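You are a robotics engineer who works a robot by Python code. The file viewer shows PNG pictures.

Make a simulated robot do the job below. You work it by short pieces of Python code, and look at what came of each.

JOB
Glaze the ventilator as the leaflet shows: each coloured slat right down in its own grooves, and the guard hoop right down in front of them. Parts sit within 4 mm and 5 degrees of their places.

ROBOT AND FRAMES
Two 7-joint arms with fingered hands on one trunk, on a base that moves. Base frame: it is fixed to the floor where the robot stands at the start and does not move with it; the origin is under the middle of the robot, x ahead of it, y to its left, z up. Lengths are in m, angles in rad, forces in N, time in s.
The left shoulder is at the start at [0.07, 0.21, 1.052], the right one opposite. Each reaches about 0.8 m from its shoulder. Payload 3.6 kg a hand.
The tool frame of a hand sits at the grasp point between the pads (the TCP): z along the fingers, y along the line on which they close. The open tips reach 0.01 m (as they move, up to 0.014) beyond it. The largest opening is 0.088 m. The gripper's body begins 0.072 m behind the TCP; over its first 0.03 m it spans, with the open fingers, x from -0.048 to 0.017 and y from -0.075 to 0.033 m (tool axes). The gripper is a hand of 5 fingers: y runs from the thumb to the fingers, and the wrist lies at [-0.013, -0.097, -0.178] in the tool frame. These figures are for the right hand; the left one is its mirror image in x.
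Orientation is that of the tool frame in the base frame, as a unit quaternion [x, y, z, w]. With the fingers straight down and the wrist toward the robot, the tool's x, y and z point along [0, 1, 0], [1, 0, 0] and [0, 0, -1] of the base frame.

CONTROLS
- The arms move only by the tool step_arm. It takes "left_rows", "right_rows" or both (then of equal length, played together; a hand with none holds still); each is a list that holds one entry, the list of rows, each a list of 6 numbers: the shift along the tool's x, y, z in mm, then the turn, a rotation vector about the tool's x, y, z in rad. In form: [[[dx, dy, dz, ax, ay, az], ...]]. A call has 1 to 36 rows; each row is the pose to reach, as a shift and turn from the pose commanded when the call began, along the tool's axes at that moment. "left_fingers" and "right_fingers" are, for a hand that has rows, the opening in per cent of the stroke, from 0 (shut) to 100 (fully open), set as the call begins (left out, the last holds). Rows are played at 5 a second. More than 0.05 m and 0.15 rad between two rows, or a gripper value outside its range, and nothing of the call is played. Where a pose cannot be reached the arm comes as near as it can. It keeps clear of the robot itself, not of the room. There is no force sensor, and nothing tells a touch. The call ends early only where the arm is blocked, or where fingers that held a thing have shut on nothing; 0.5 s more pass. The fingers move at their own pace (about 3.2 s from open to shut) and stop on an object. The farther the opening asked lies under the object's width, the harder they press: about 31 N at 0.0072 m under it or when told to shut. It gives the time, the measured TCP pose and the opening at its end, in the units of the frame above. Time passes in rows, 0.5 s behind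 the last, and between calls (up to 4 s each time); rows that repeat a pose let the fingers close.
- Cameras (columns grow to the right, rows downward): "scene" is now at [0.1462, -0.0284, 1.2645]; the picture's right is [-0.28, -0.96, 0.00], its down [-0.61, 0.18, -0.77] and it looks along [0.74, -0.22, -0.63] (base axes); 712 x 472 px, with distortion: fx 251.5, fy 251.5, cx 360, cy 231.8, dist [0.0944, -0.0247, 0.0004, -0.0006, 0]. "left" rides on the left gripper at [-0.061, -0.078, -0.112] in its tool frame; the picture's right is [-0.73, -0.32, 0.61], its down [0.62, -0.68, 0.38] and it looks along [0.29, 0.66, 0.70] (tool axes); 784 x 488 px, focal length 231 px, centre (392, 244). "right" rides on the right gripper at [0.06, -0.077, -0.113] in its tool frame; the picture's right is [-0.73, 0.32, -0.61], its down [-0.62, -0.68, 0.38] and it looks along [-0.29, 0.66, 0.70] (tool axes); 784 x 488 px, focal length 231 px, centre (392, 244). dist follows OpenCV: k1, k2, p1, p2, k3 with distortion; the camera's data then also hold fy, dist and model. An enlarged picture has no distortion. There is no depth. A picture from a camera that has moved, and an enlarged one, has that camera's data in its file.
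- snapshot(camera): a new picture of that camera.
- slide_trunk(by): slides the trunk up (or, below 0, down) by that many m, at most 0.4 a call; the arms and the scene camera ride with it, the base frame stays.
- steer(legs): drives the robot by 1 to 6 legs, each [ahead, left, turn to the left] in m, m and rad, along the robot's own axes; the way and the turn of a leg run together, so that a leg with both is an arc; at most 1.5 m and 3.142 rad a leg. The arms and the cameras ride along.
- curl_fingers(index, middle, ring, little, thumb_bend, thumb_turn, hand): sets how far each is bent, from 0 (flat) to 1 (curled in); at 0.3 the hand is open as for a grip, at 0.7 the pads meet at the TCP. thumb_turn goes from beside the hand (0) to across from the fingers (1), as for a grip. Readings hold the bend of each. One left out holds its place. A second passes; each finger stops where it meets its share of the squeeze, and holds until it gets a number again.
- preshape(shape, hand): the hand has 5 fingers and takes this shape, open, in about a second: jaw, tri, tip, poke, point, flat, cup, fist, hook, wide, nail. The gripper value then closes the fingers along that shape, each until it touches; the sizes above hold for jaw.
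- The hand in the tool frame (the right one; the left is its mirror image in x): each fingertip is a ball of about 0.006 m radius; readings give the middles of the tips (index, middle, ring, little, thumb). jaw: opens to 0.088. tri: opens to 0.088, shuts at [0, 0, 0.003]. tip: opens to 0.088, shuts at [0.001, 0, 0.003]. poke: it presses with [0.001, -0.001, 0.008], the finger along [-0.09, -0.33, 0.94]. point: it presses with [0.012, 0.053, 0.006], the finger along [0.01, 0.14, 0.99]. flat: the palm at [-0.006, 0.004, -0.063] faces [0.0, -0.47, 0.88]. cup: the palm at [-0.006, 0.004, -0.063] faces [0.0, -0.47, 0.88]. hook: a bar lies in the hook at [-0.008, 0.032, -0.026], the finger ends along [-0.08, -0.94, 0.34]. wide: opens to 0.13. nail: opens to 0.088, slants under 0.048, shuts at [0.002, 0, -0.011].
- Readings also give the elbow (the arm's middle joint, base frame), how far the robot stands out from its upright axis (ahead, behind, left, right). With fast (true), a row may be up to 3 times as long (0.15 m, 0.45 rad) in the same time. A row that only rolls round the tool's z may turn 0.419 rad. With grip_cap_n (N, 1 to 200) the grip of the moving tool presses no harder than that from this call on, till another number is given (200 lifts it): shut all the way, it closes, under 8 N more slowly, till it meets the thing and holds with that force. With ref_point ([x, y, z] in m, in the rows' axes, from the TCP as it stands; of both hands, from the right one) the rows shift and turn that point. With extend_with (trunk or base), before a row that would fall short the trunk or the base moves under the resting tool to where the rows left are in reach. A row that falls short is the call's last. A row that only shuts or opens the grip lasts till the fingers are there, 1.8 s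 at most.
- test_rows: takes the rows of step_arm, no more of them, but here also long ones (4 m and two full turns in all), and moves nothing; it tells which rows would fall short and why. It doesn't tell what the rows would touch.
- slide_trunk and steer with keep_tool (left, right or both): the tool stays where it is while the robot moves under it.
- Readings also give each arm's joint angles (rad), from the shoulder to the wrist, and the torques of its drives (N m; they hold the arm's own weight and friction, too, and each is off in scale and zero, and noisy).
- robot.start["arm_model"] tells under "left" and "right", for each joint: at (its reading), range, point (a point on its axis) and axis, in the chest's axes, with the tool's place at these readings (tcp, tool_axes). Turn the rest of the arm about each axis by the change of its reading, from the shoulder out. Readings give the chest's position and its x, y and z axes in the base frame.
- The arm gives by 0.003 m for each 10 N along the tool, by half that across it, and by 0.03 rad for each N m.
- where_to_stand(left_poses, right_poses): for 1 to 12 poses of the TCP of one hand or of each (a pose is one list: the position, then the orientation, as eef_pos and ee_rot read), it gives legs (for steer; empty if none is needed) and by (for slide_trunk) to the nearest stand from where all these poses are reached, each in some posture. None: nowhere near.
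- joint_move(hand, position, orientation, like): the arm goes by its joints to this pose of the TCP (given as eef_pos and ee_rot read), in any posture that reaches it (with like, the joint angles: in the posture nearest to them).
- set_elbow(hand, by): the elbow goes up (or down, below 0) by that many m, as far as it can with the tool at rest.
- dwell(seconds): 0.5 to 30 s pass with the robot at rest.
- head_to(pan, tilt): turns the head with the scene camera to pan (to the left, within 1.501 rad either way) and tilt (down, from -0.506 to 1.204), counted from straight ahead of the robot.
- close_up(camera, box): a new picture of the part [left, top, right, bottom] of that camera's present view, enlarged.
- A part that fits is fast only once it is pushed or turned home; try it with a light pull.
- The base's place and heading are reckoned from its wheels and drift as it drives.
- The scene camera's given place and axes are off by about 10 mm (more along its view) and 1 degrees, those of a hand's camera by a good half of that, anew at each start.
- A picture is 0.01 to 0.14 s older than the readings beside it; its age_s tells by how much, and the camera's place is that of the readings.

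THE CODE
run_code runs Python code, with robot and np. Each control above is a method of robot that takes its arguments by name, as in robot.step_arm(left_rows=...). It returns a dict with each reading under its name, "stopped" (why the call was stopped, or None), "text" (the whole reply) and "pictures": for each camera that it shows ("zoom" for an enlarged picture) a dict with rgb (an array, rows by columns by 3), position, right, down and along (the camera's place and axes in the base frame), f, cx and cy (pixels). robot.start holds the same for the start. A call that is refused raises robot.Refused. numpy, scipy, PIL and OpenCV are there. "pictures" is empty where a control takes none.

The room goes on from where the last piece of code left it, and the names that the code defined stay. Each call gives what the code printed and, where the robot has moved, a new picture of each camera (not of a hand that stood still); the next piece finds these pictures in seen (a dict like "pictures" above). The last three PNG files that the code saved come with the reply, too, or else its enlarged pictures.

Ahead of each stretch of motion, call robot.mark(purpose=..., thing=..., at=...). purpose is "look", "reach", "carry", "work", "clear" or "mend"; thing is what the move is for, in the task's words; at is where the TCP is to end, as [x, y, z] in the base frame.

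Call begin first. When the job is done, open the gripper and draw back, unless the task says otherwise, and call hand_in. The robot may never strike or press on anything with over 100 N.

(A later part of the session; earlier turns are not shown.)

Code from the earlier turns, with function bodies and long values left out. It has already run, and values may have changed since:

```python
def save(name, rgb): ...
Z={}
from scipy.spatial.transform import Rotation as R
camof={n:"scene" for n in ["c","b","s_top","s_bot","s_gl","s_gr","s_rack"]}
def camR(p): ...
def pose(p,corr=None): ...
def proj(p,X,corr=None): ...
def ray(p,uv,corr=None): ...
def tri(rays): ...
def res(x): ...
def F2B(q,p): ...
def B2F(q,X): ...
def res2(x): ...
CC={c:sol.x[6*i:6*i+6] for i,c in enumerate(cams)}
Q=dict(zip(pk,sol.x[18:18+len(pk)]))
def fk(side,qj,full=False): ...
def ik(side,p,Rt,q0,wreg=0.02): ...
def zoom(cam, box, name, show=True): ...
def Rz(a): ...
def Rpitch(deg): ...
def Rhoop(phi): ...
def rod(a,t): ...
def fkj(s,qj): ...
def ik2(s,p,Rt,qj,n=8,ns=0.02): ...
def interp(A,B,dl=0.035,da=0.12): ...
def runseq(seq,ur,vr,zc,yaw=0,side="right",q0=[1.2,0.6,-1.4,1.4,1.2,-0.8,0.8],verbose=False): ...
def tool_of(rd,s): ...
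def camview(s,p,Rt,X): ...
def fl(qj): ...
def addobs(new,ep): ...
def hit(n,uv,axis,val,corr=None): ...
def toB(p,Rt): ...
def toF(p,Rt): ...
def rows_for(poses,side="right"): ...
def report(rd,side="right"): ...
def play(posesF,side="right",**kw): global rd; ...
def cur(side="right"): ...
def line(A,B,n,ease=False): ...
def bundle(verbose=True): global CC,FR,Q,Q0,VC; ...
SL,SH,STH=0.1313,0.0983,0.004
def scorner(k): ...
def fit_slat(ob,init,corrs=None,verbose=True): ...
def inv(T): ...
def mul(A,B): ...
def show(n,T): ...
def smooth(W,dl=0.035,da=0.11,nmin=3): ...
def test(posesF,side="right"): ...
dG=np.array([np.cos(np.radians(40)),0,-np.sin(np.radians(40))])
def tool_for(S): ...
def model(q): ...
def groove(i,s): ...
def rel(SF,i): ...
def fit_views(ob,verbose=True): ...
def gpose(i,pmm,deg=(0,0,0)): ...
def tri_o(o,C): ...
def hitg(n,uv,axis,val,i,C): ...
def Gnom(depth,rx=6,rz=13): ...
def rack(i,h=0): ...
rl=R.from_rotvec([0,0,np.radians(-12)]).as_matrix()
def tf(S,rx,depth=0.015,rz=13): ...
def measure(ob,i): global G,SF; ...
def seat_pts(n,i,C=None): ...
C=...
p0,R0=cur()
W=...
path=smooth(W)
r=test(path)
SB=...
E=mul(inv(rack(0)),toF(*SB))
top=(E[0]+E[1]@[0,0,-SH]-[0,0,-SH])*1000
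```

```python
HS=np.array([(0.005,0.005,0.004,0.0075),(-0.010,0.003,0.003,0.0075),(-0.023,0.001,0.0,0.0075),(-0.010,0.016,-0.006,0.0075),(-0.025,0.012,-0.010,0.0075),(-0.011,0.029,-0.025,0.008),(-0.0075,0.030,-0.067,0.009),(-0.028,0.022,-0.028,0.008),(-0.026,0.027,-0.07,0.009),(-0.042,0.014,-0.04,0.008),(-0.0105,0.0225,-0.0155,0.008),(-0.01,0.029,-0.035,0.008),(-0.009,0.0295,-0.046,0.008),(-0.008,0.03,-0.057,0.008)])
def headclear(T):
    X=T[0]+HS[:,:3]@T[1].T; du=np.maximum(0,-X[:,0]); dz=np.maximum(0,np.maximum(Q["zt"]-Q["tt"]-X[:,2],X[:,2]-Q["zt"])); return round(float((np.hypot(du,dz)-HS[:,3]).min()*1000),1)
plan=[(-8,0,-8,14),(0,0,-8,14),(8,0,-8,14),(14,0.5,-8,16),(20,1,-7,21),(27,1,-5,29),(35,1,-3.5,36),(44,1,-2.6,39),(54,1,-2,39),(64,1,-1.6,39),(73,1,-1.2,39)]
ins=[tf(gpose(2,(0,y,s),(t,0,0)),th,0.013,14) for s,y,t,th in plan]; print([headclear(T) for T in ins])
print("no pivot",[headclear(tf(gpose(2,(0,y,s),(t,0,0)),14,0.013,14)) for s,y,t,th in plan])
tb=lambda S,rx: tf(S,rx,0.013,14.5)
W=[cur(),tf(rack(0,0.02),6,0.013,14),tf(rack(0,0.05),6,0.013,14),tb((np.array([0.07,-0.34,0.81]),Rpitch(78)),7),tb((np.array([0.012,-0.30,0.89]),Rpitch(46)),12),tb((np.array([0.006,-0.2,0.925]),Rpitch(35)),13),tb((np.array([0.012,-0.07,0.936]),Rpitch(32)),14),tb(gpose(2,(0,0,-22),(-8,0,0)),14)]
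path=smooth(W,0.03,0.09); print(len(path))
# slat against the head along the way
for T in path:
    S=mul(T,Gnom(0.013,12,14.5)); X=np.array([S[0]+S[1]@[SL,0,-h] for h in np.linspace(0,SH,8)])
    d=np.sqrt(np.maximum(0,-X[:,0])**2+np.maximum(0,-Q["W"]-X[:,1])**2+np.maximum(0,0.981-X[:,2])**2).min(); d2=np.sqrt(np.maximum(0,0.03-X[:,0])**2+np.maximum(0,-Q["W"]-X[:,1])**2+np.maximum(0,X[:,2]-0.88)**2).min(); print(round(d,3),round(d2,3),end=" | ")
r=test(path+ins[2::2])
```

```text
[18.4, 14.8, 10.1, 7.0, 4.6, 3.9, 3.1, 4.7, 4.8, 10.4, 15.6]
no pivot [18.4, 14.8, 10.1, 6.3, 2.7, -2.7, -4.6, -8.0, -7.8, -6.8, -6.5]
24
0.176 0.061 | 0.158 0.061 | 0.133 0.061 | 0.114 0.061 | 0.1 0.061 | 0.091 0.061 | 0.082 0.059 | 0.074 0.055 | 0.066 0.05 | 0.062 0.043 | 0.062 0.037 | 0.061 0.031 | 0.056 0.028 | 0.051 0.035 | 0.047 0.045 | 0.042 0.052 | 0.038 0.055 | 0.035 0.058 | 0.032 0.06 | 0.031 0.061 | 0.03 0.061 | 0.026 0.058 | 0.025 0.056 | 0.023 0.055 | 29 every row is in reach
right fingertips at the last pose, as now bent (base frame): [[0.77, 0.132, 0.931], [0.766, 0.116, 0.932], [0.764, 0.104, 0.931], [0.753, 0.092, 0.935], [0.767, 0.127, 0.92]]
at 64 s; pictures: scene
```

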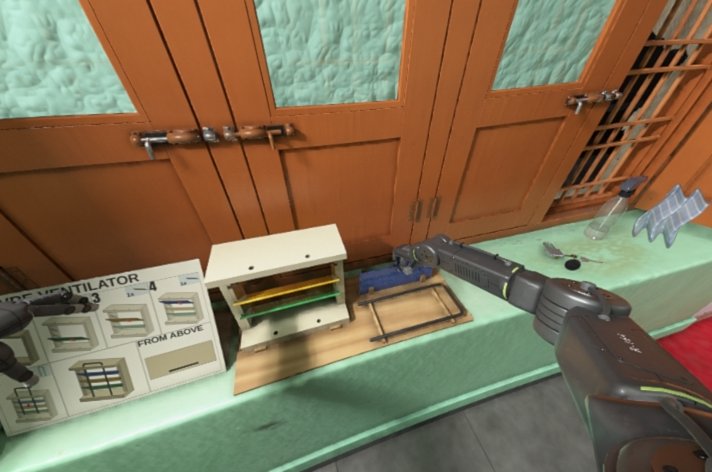

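```python
robot.mark(purpose="carry",thing="blue slat",at=F2B(Q,ins[-1][0]).tolist())
play(path); G=Gnom(0.013,14,14.5)
zoom("right",[130,60,600,487],"r21a"); zoom("scene",[195,245,362,335],"s21a"); zoom("left",[450,150,560,250],"l21l")
```

```text
t 70.9 stopped None F [-0.0396 -0.0031  0.9783] err mm [ 1.  -1.4 -1.1] rot err [-0.0003  0.0012 -0.0011] w 0.0
 q [0.145, 0.185, -0.85, 1.923, -1.457, -0.695, 1.232] tau [7.8, -4.44, 2.06, 7.15, -1.01, 0.13, 0.0] chest [0.1814, 0.1916, 1.1881]
 tips [[0.0045, 0.0058, 0.005], [-0.0086, 0.0039, 0.003], [-0.0237, 0.0001, 0.0003], [-0.0359, 0.0005, -0.0096], [0.0012, -0.0057, 0.0016]] [0.68, 0.71, 0.72, 0.72, 0.69, 1.0]
["right joints allow a turn about the tool's z of: [0.873, -3.84]"]
at 71 s; pictures: scene, right, r21a.png, s21a.png, l21l.png
```

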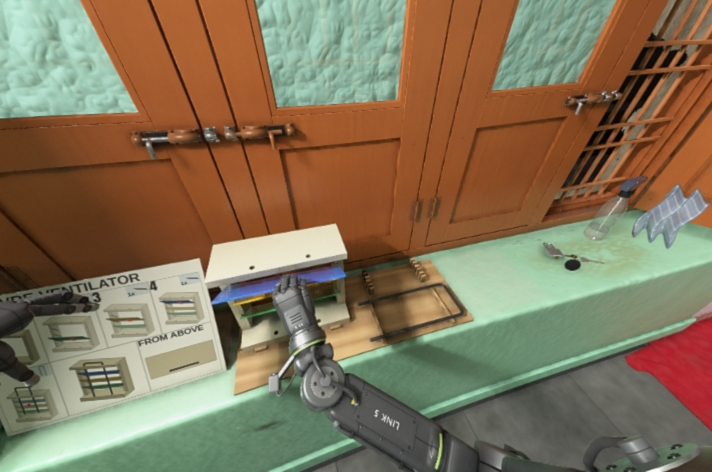

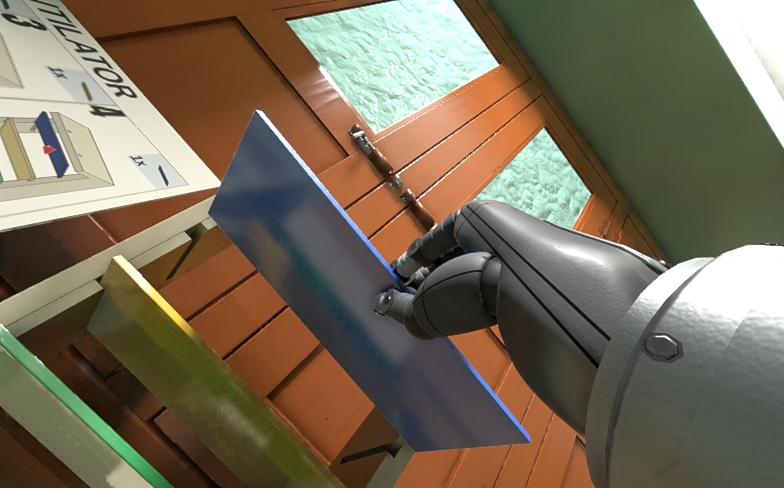

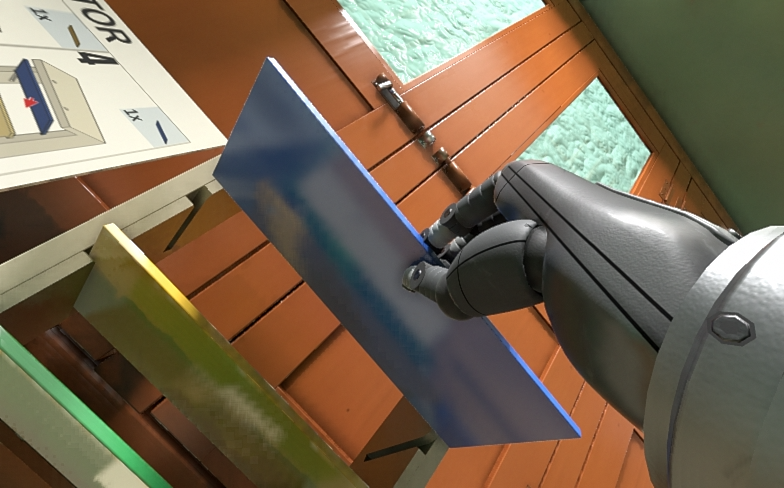

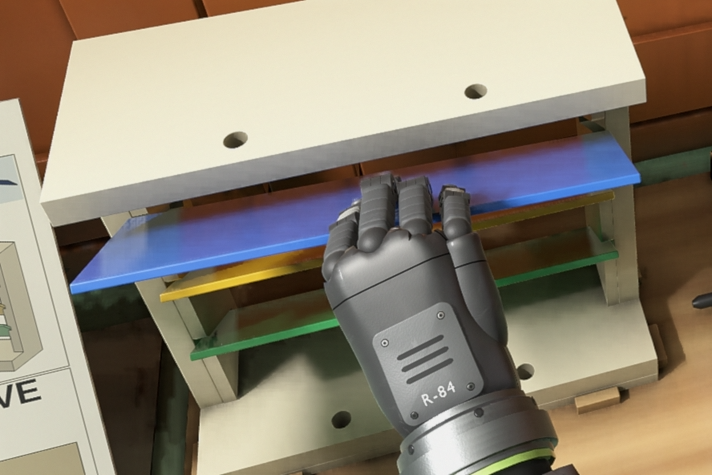

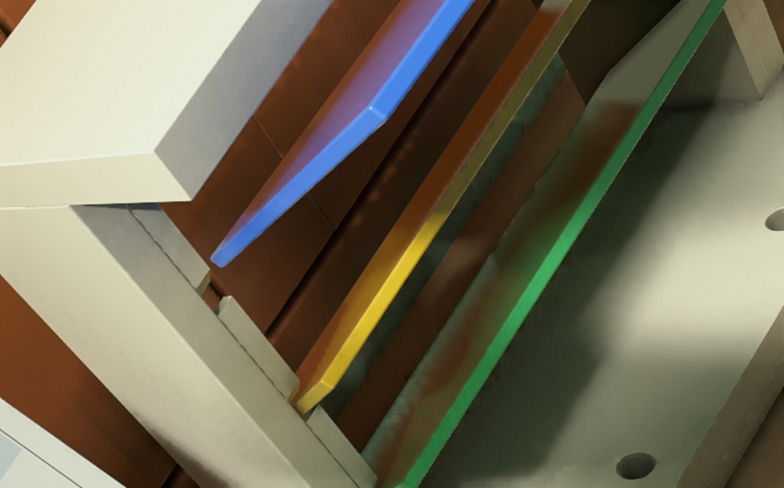

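```python
measure({"r21a":{"LT-":(267,57),"RT-":(577,438),"LB-":(212,174),"RB-":(450,448),"LMl2":(193,205),"LMlg2":(185,195),"LE-2":(162,253),"RE-2":(364,461),"LMl1":(93,261),"LMlg1":(82,251)},
"s21a":{"LT+":(69,285),"LT-":(73,295),"LB+":(131,218),"RT+":(639,173),"RT-":(640,182),"RB+":(611,130),"BHL":(341.5,420),"THL":(235,139.5),"THR":(476,91.5),"LPi":(238,398),"RPi":(608,304),"TFRb":(647,102),"TFR":(645,78),"TFL":(40,203)},
"l21l":{"LB+":(210,257),"LB-":(222,268),"LT+":(370,107),"LT-":(386,119),"BHL":(636,466),"LMl2":(232,296),"LMu2":(211,268),"TFLb":(191,200),"TFL":(154,151),"RPi":(762,99)}},2)
```

```text
scene [ 0.0002 -0.0002  0.0003 -0.001   0.0001  0.0009] max res 1.3
right [ 0.0008 -0.0008 -0.0001  0.0001  0.0011  0.0006] max res 0.9
left [-0.0008 -0.0003 -0.0002 -0.0009  0.0007  0.0001] max res 1.7
tool now vs cmd [-0.9 -1.1  1.1] [0.09 0.01 0.21]
tool (by sight) vs cmd [-1.1 -0.3  0.2] [ 0.04 -0.01  0.26]
res [-0.   0.2  2.6  0.5  0.6 -0.7 -0.2 -0.3  2.5 -0.5  0.2 -2.1 -3.5  0.9  1.2  0.4  1.3 -1.  -2.3 -0.1  0.7  1.7 -0.3 -1.4  0.1  1.2 -0.3  0.1]
slat in tool [  5.2 -20.7  84.7] [13.99 -0.39 15.84]
slat in groove frame [ -0.3   0.4 -22.1] [-8.   -0.07  1.64]
corners [('LB0', [130.9, 4.2, -22.2]), ('RB0', [-131.6, -3.4, -22.0]), ('LT0', [131.2, -9.5, -119.5]), ('RT0', [-131.3, -17.0, -119.3])]
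at 71 s; pictures: none, as the robot has not moved
```

```python
play(line(cur(),tool_for(gpose(2,(0,0.5,-7.5),(-8,0,0))),4,True))
zoom("right",[130,60,600,487],"r22a"); zoom("scene",[195,245,362,335],"s22a"); zoom("left",[450,150,560,250],"l22l")
```

```text
t 72.3 stopped None F [-0.0295 -0.0024  0.9697] err mm [-0.4  0.5 -0.3] rot err [-0.0004  0.0036  0.0026] w 0.0
 q [0.169, 0.197, -0.845, 1.881, -1.459, -0.667, 1.264] tau [8.56, -3.61, 2.57, 7.26, -0.9, 0.07, -0.08] chest [0.1815, 0.1916, 1.1881]
 tips [[0.0051, 0.0049, 0.0039], [-0.0081, 0.004, 0.0028], [-0.0229, 0.0012, 0.0008], [-0.0358, -0.0002, -0.0095], [0.0016, -0.0073, 0.0022]] [0.69, 0.71, 0.71, 0.72, 0.69, 1.0]
["right joints allow a turn about the tool's z of: [0.873, -3.84]"]
at 72 s; pictures: scene, right, r22a.png, s22a.png, l22l.png
```

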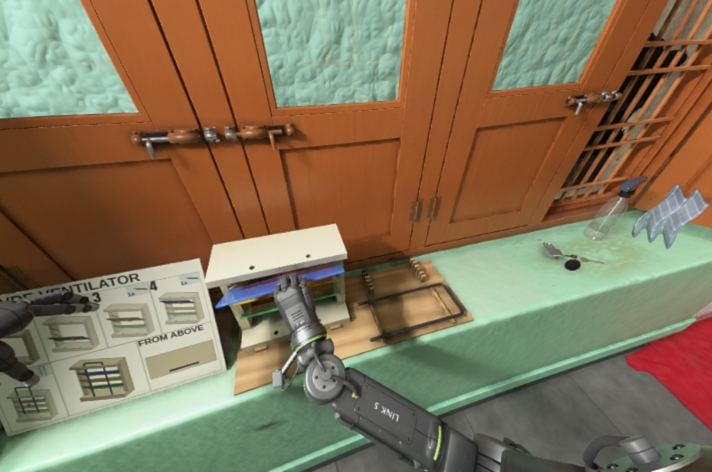

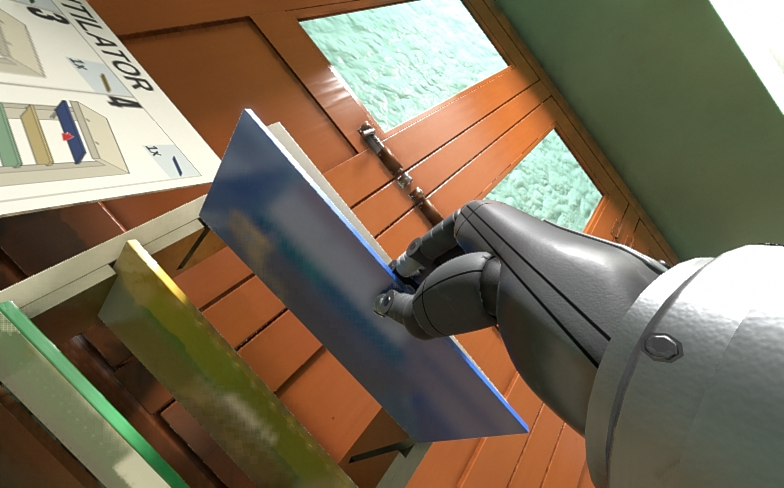

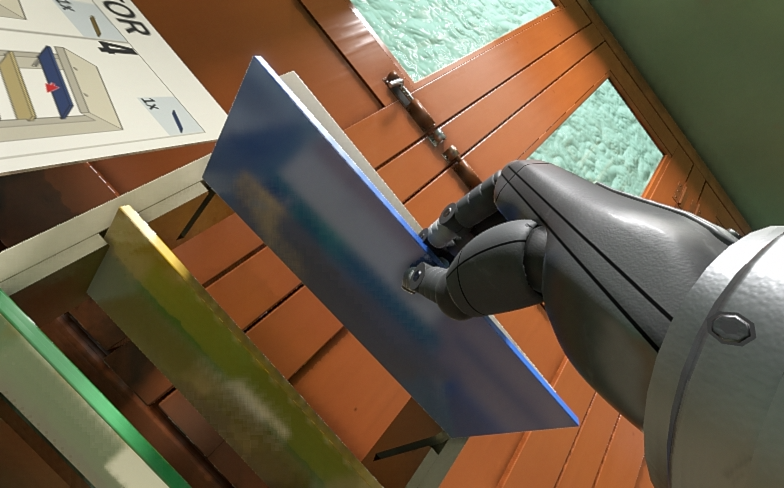

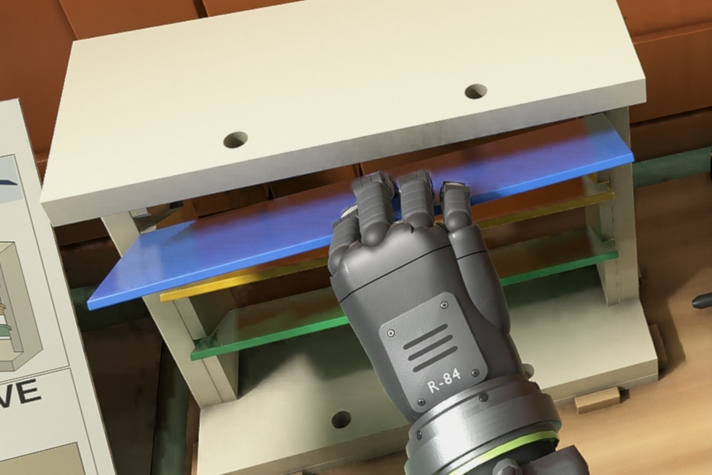

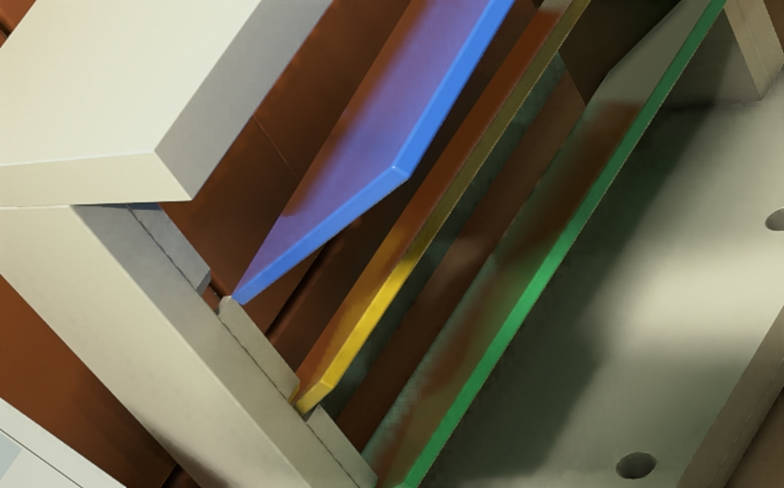

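```python
zoom("right",[150,180,260,280],"r22l"); zoom("right",[340,405,450,485],"r22r")
```

```text
at 72 s; pictures: r22l.png, r22r.png
```

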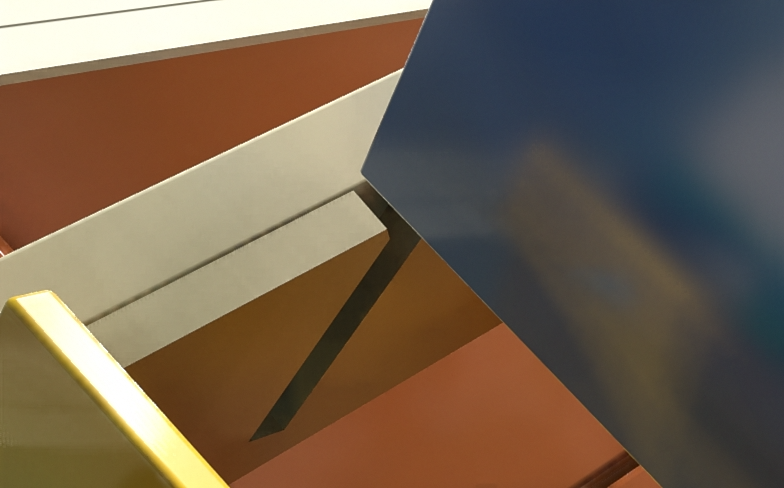

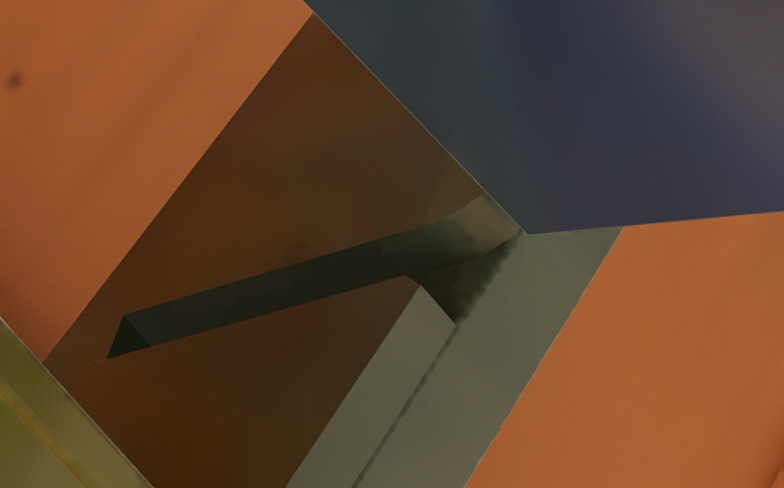

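```python
FS21={"BHL":(341.5,420),"THL":(235,139.5),"THR":(476,91.5),"LPi":(238,398),"RPi":(608,304),"TFRb":(647,102),"TFR":(645,78),"TFL":(40,203)}
FL21={"BHL":(636,466),"LMl2":(232,296),"LMu2":(211,268),"TFLb":(191,200),"TFL":(154,151),"RPi":(762,99)}
measure({"r22a":{"LT-":(253,56),"RT-":(576,427),"LMl1":(108,243),"LMlg1":(99,234)},
"r22l":{"LB-":(361,172),"LMl2":(387,230),"LMlg2":(353,191),"LE-2":(249,441),"LE+2":(282,430)},
"r22r":{"RB-":(527,235),"RMl2":(420,285),"RMlg2":(455,323),"RE-2":(106,359),"RE+2":(124,315)},
"s22a":{"LT+":(87,302),"LT-":(90,311),"LB+":(140,235),"RT+":(633,153),"RT-":(634,162),"RB+":(605,113),**FS21},
"l22l":{"LB+":(232,295),"LB-":(243,305),"LT+":(394,166),"LT-":(409,177),**FL21}},2)
zoom("left",[540,85,610,150],"l22f"); zoom("scene",[262,265,322,305],"s22f"); zoom("right",[365,230,470,350],"r22f")
```

```text
scene [ 0.0002 -0.0002  0.0003 -0.0009  0.0001  0.0009] max res 1.3
right [-0.0003  0.0002 -0.0014  0.0015  0.0016 -0.0014] max res 1.9
left [-0.0007 -0.0004 -0.0003 -0.0007  0.0007  0.0002] max res 1.7
tool now vs cmd [-0.7  0.2 -0.5] [0.27 0.12 0.11]
tool (by sight) vs cmd [-0.2 -0.7 -1.5] [0.17 0.03 0.04]
res [ 0.9  1.5  1.2  0.1  0.8 -1.5  0.1  0.2  1.5 -0.4  0.9 -1.5 -0.  -0.   0.5  0.2  1.1 -1.4 -1.9  0.5  0.8  2.1  1.  -1.  -0.4  2.1  0.2  0.5]
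slat in tool [  5.1 -21.1  85.3] [13.79 -0.1  12.96]
slat in groove frame [-0.7 -1.  -7.8] [-8.02 -0.23 -2.85]
corners [('LB0', [130.4, -7.4, -6.8]), ('RB0', [-131.9, 5.5, -8.8]), ('LT0', [130.5, -21.2, -104.2]), ('RT0', [-131.8, -8.2, -106.2])]
at 72 s; pictures: l22f.png, s22f.png, r22f.png
```

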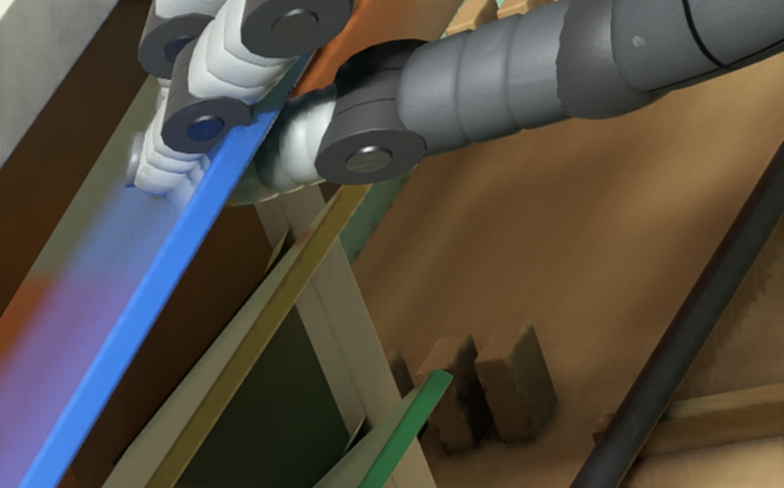

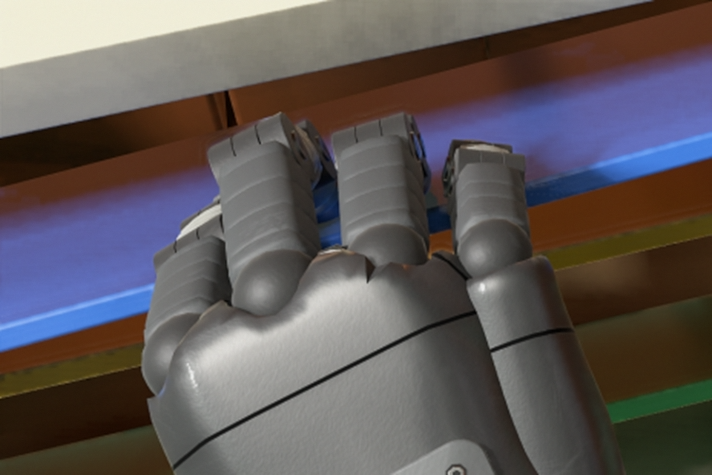

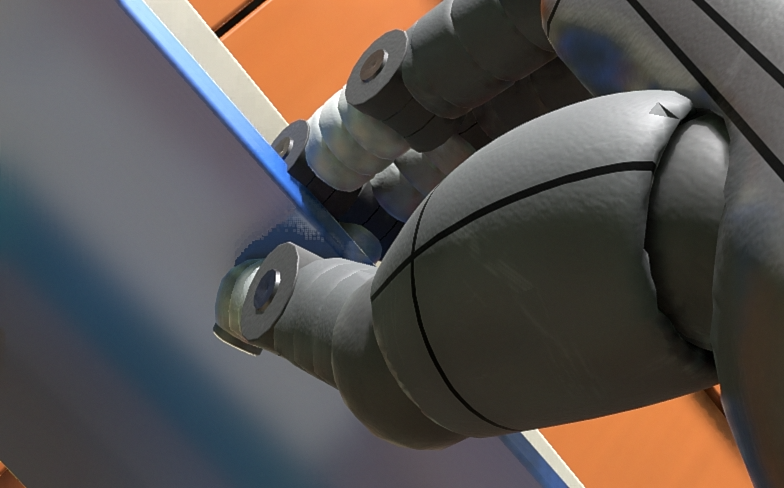

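```python
play(line(cur(),tool_for(gpose(2,(0,0.5,-7),(-8,0,0.1))),3,True))
zoom("right",[130,60,600,487],"r23a"); zoom("scene",[195,245,362,335],"s23a"); zoom("left",[450,150,560,250],"l23l")
```

```text
t 73.3 stopped None F [-0.0292 -0.0018  0.9702] err mm [-0.1  0.8 -0.2] rot err [-0.0025 -0.0045 -0.0004] w 0.0
 q [0.164, 0.173, -0.846, 1.862, -1.506, -0.702, 1.318] tau [8.2, -4.17, 2.5, 7.19, -0.87, -0.04, -0.02] chest [0.1815, 0.1916, 1.1881]
 tips [[0.0051, 0.0049, 0.0039], [-0.009, 0.0035, 0.0025], [-0.0229, 0.0012, 0.0008], [-0.0358, -0.0002, -0.0095], [0.0016, -0.0073, 0.0022]] [0.69, 0.71, 0.71, 0.72, 0.69, 1.0]
["right joints allow a turn about the tool's z of: [0.698, -3.84]"]
at 73 s; pictures: scene, right, r23a.png, s23a.png, l23l.png
```

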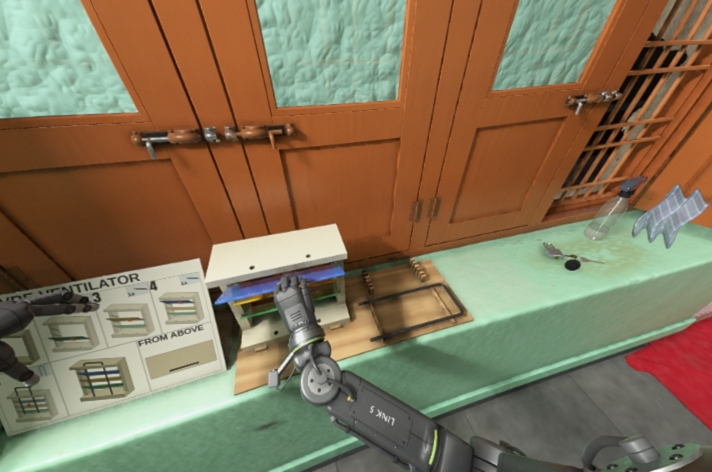

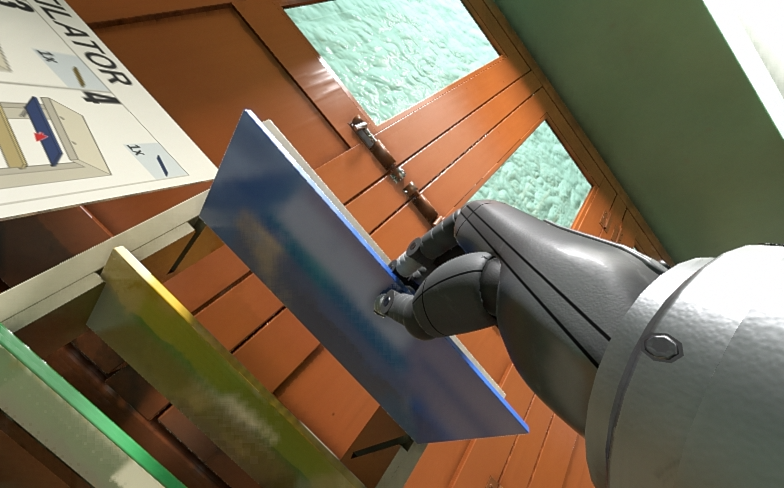

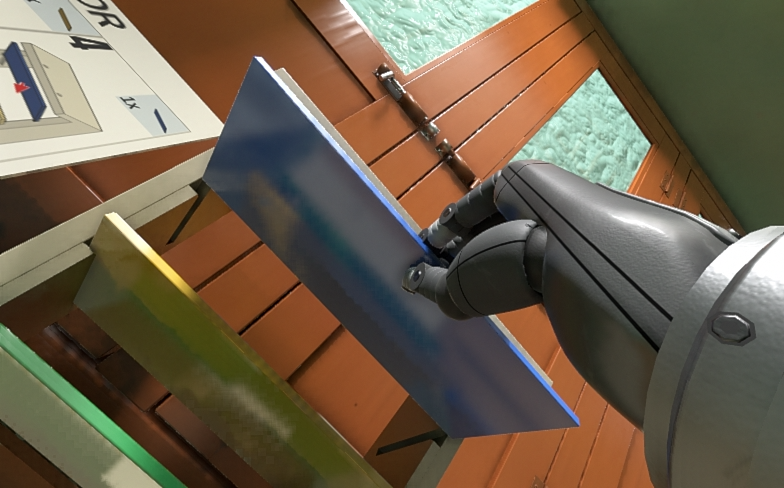

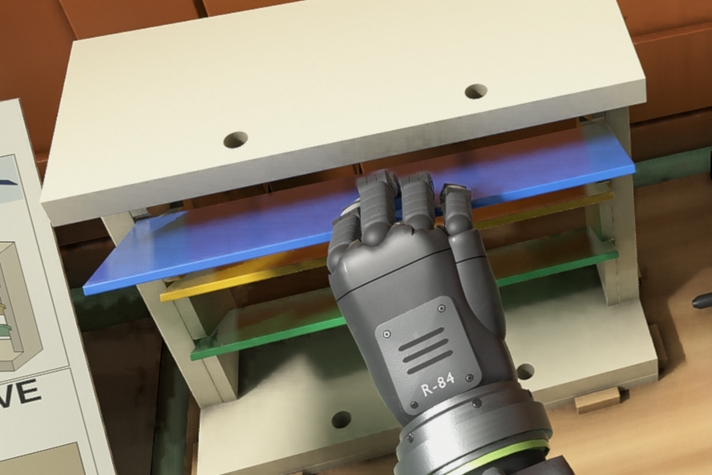

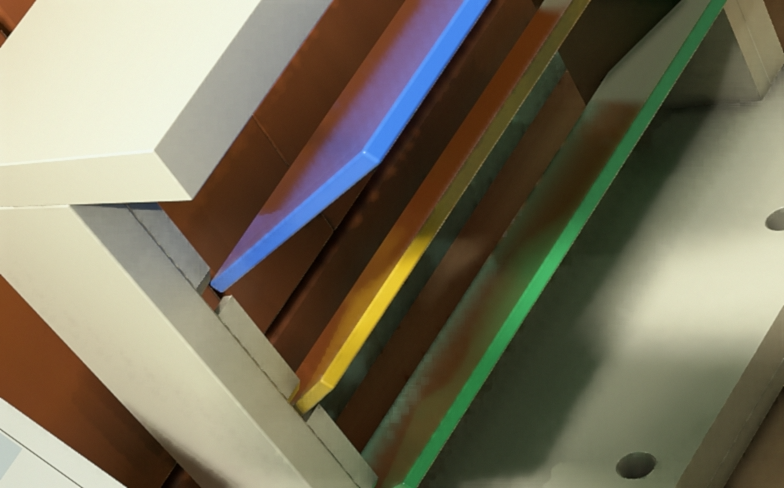

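```python
zoom("right",[150,180,260,280],"r23l"); zoom("right",[340,405,450,485],"r23r")
```

```text
at 73 s; pictures: r23l.png, r23r.png
```

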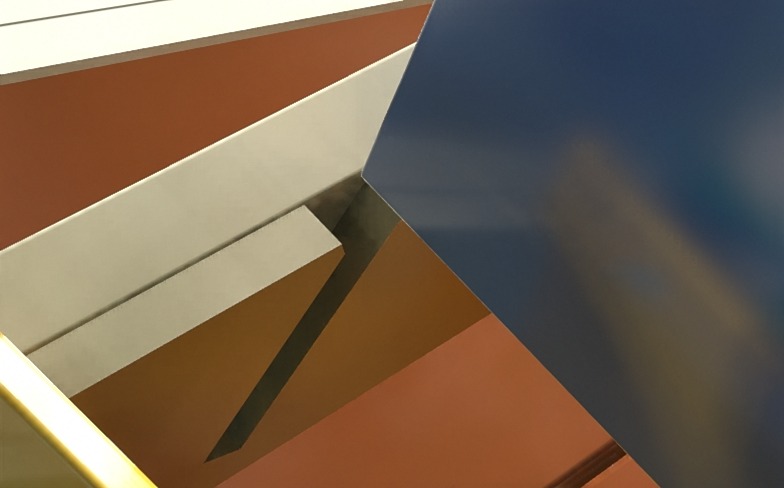

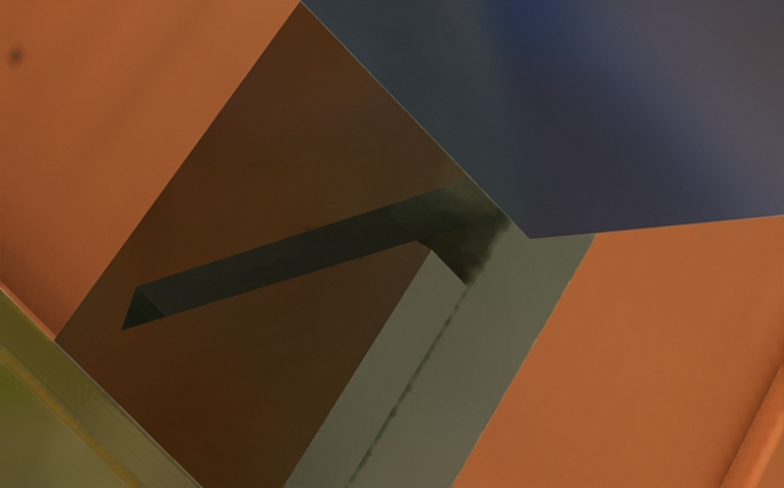

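```python
measure({"r23a":{"LT-":(254,57),"RT-":(576,427),"LMl1":(96,253),"LMlg1":(86,243)},
"r23l":{"LB-":(362,175),"LMl2":(342,244),"LMlg2":(305,205),"LE-2":(204,463),"LE+2":(239,450)},
"r23r":{"RB-":(531,239),"RMl2":(431,250),"RMlg2":(467,287),"RE-2":(120,331),"RE+2":(136,287)},
"s23a":{"LT+":(82,287),"LT-":(85,297),"LB+":(136,221),"RT+":(634,164),"RT-":(635,173),"RB+":(606,123),**FS21},
"l23l":{"LB+":(210,283),"LB-":(222,293),"LT+":(364,151),"LT-":(380,162),**FL21}},2)
E=mul(inv(groove(2,0)),SF); cs=np.array([(E[0]+E[1]@scorner(k))*1000 for k in ("LB0","RB0")])
if np.abs(cs[:,0]).max()<132.4 and np.abs(cs[:,1]).max()<2:
    play([tool_for(gpose(2,(0,0.4,s),(-8,0,0))) for s in (-5,-3,-0.5,3,7,10)])
    zoom("right",[130,60,600,487],"r24a"); zoom("scene",[195,245,362,335],"s24a"); zoom("left",[450,70,620,250],"l24l")
```

```text
scene [ 0.0002 -0.0002  0.0003 -0.0009  0.0001  0.0009] max res 1.3
right [ 0.0003  0.0008 -0.0016  0.0033  0.0018 -0.0042] max res 3.0
left [-0.0007 -0.0004 -0.0003 -0.0007  0.0007  0.0001] max res 1.7
tool now vs cmd [0.3 0.7 0.2] [-0.12 -0.07 -0.06]
tool (by sight) vs cmd [ 0.1 -0.3 -1.1] [-0.26 -0.24 -0.3 ]
res [ 0.4  0.9  2.2  0.3  0.9 -2.4 -0.5  0.2  2.  -0.2  1.  -2.1  1.3  0.8  1.   0.1  1.3 -1.5 -0.7 -0.8  2.2  1.2  0.9 -1.4 -0.1  2.4 -1.1  1.4]
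slat in tool [  4.7 -21.3  85.1] [13.96 -0.2  13.  ]
slat in groove frame [-0.8  0.1 -8.1] [-8.16 -0.37 -0.06]
corners [('LB0', [130.5, -0.0, -7.2]), ('RB0', [-132.1, 0.1, -8.9]), ('LT0', [131.2, -14.0, -104.5]), ('RT0', [-131.4, -13.8, -106.2])]
t 74.8 stopped None F [-0.0154 -0.0042  0.9596] err mm [ 0.6 -1.7  0.4] rot err [ 0.0002 -0.0005 -0.001 ] w 0.0
 q [0.194, 0.169, -0.845, 1.794, -1.541, -0.698, 1.393] tau [8.56, -3.46, 2.57, 7.64, -0.91, -0.05, -0.09] chest [0.1816, 0.1916, 1.1881]
 tips [[0.0051, 0.0049, 0.0039], [-0.0075, 0.0036, 0.0019], [-0.0236, 0.0, 0.0], [-0.0358, -0.0002, -0.0095], [0.0016, -0.0073, 0.0022]] [0.69, 0.71, 0.71, 0.72, 0.69, 1.0]
["right joints allow a turn about the tool's z of: [0.698, -3.84]"]
at 75 s; pictures: scene, right, r24a.png, s24a.png, l24l.png
```

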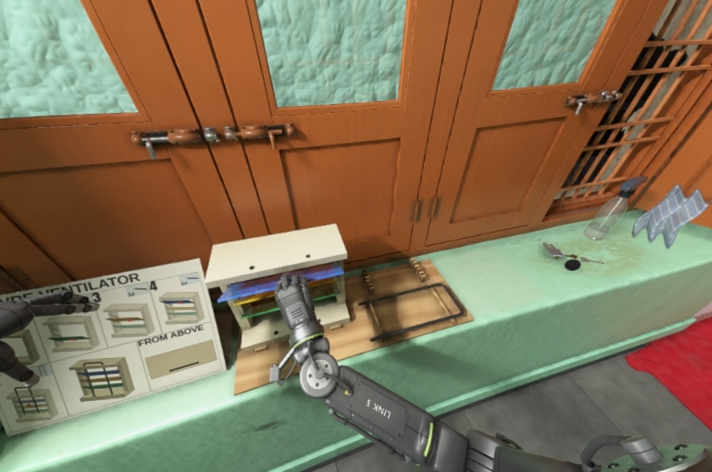

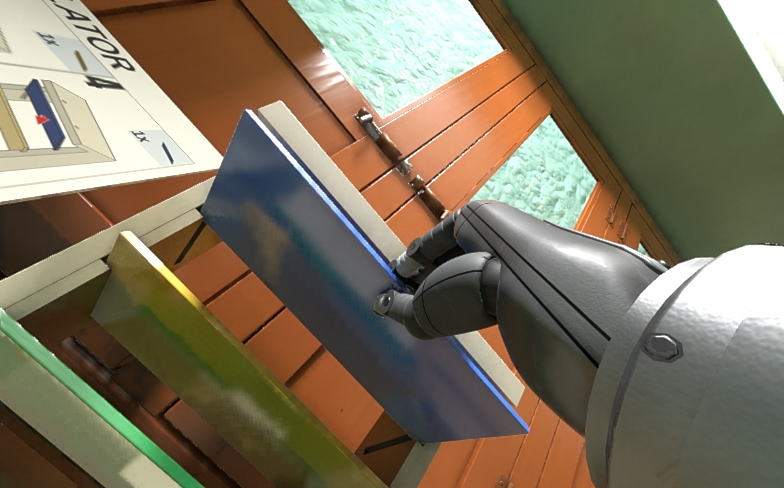

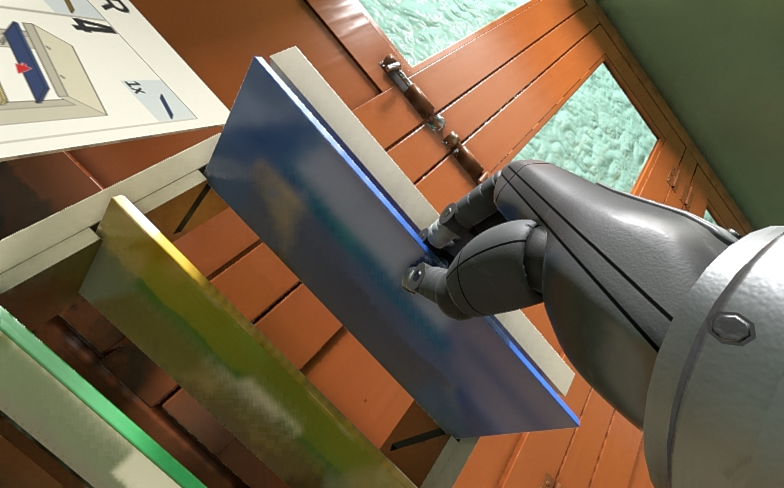

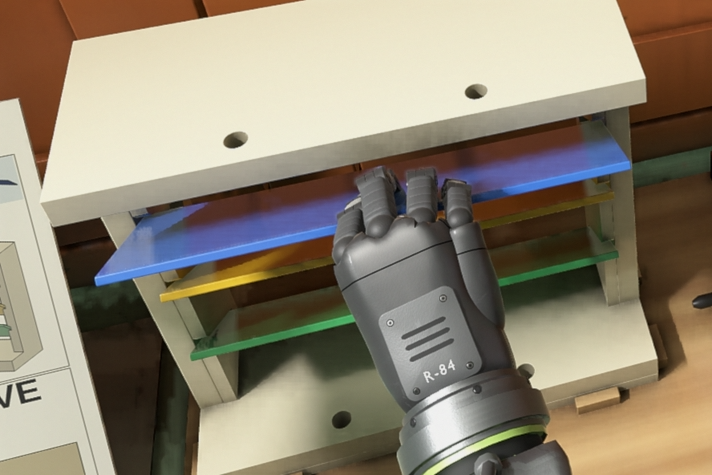

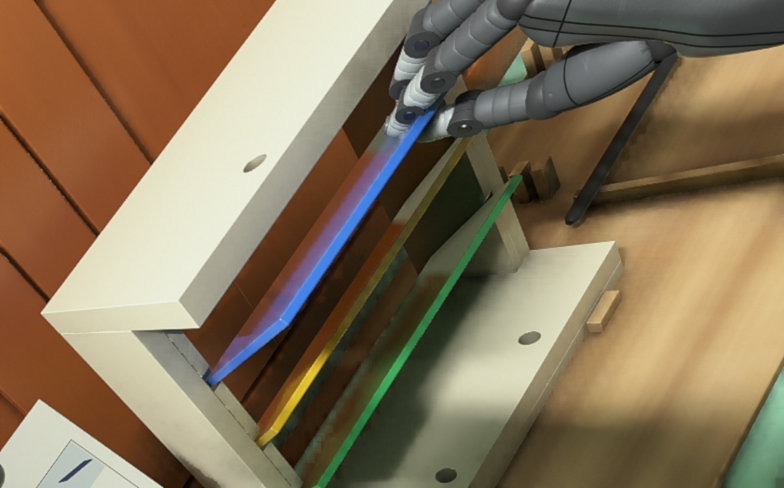

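```python
Gb=G; mpt=np.array([0.002,-0.001,0.002])
def tpiv(s,y,t,d):
    Rp=R.from_rotvec(Gb[1][:,0]*np.radians(d)).as_matrix(); Gp=(mpt+Rp@(Gb[0]-mpt),Rp@Gb[1]); return mul(gpose(2,(0,y,s),(t,0,0)),inv(Gp))
plan1=[(12,0.5,-8,1),(15,0.7,-8,3),(18,1,-7.6,6),(21,1,-7,10),(24,1,-6,14),(26,1,-5.4,17)]
plan2=[(29,1,-4.6,20),(33,1,-3.9,23),(38,1,-3.2,25),(44,1,-2.7,26),(51,1,-2.2,25),(58,1,-1.8,22),(64,1,-1.4,18),(69,0.8,-1,13),(72,0.6,-0.7,10),(73.5,0.5,-0.5,9)]
print([headclear(tpiv(*x)) for x in plan1+plan2])
test([tpiv(*x) for x in plan1+plan2])
play([tpiv(*x) for x in plan1])
zoom("right",[130,60,600,487],"r25a"); zoom("scene",[195,245,362,335],"s25a"); zoom("left",[510,75,600,165],"l25f")
```

```text
[7.9, 6.9, 5.9, 5.6, 4.9, 4.9, 5.1, 5.2, 4.5, 6.0, 4.1, 5.4, 6.0, 3.8, 2.9, 1.9]
16 every row is in reach
right fingertips at the last pose, as now bent (base frame): [[0.772, 0.131, 0.93], [0.77, 0.118, 0.932], [0.765, 0.102, 0.932], [0.755, 0.091, 0.937], [0.766, 0.125, 0.92]]
t 76.5 stopped None F [-0.0066 -0.0012  0.9544] err mm [-4.9  1.3  2.2] rot err [0.0041 0.0102 0.0071] w 0.0
 q [0.325, 0.206, -0.981, 1.546, -1.925, -0.899, 1.833] tau [10.65, -3.0, 3.48, 3.02, -0.04, 0.28, -0.15] chest [0.1782, 0.19, 1.1879]
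 tips [[0.0052, 0.0073, 0.0041], [-0.0097, 0.0033, 0.0034], [-0.0217, 0.0016, 0.0005], [-0.0357, 0.0034, -0.0086], [0.0013, -0.0062, 0.0024]] [0.68, 0.71, 0.71, 0.71, 0.69, 1.0]
["right joints allow a turn about the tool's z of: [0.873, -0.698]"]
at 77 s; pictures: scene, right, r25a.png, s25a.png, l25f.png
```

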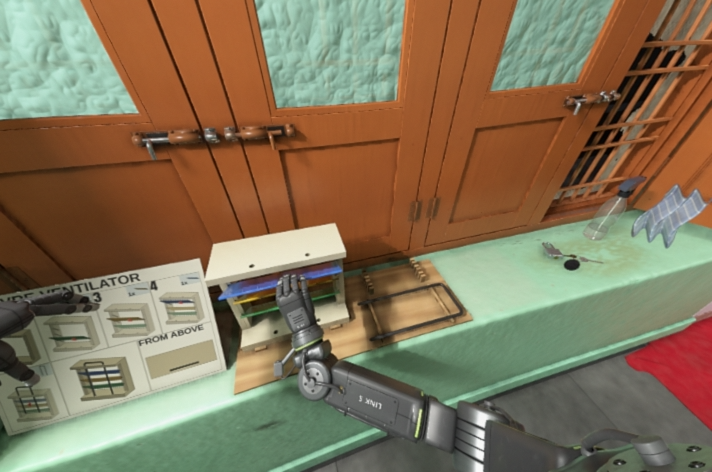

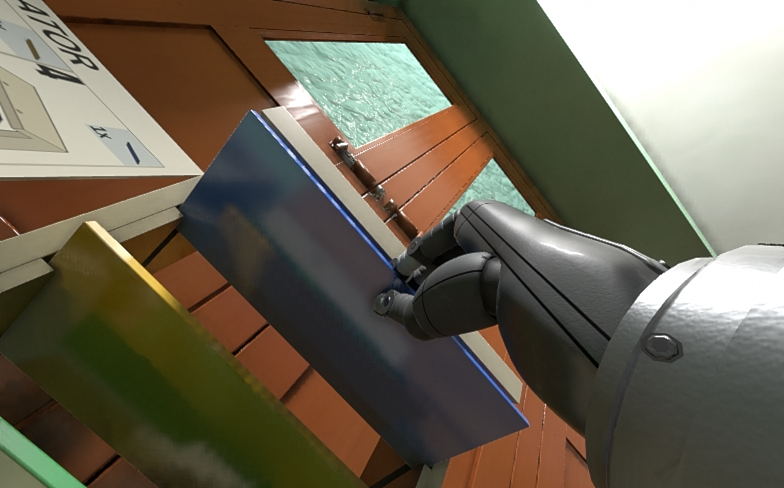

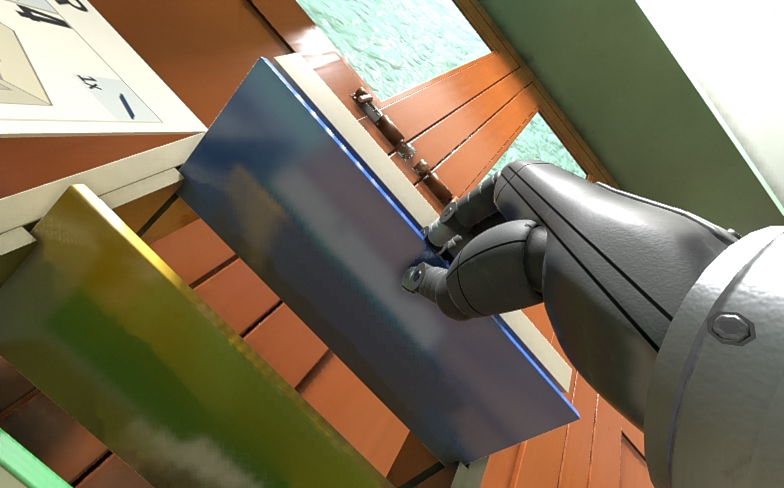

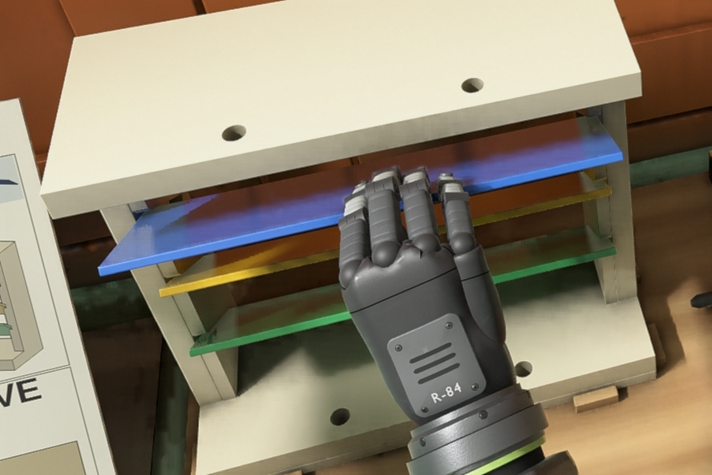

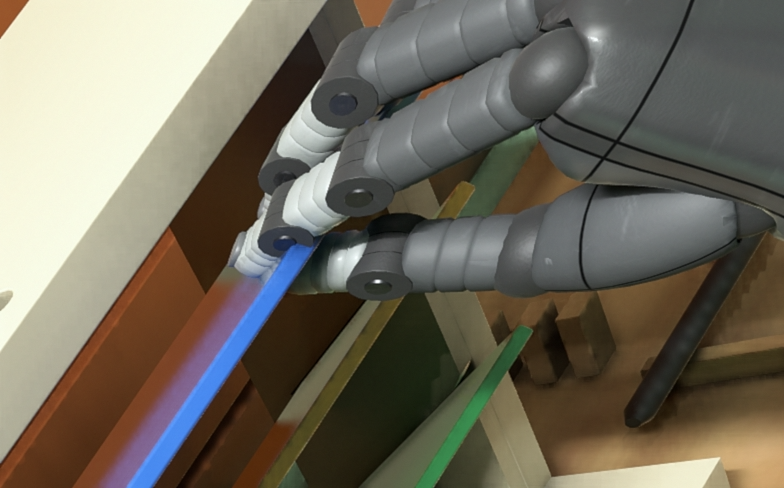

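```python
for e_ in (17,21,25,29,33,38,44,51,58):
    print(e_,[[headclear(tpiv(e_,0.7,t,d)) for d in (17,24,31)] for t in (-4,-2,-1)])
T=tpiv(17,0.7,-3.8,18)
robot.mark(purpose="mend",thing="blue slat",at=F2B(Q,T[0]).tolist())
play(line(cur(),T,3))
zoom("right",[130,60,600,487],"r26a"); zoom("scene",[195,245,362,335],"s26a"); zoom("left",[450,150,560,250],"l26l")
```

```text
17 [[4.6, 7.2, 9.7], [1.7, 4.2, 6.6], [0.4, 2.8, 5.2]]
21 [[2.9, 5.4, 7.9], [-0.6, 1.9, 4.5], [-2.3, 0.3, 2.8]]
25 [[2.6, 4.7, 7.1], [-0.9, 1.1, 3.4], [-2.6, -0.7, 1.6]]
29 [[3.8, 5.3, 7.4], [0.7, 2.0, 3.8], [-0.8, 0.5, 2.1]]
33 [[2.4, 6.2, 8.6], [-1.5, 2.3, 5.5], [-3.4, 0.4, 4.0]]
38 [[2.5, 5.9, 9.5], [-1.2, 1.9, 5.5], [-2.8, -0.1, 3.4]]
44 [[2.7, 7.7, 10.8], [-1.5, 3.5, 7.1], [-3.6, 1.4, 5.3]]
51 [[3.1, 7.6, 12.6], [-0.6, 3.4, 8.2], [-2.2, 1.3, 6.0]]
58 [[7.1, 10.4, 14.6], [3.9, 6.9, 10.6], [1.8, 5.3, 8.8]]
t 77.7 stopped None F [-0.0084 -0.0026  0.9554] err mm [-1.1 -0.  -4.3] rot err [-0.0018  0.0168  0.0012] w 0.0
 q [0.307, 0.208, -0.97, 1.587, -1.901, -0.88, 1.787] tau [13.28, -4.0, 4.92, 9.26, -1.78, -1.25, -0.2] chest [0.1817, 0.1913, 1.1892]
 tips [[0.0055, 0.0069, 0.0039], [-0.0094, 0.0035, 0.0025], [-0.0213, 0.0005, 0.0016], [-0.0361, 0.0026, -0.0102], [0.0012, -0.0069, 0.0024]] [0.69, 0.71, 0.71, 0.71, 0.69, 1.0]
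["right joints allow a turn about the tool's z of: [0.873, -0.698]"]
at 78 s; pictures: scene, right, r26a.png, s26a.png, l26l.png
```

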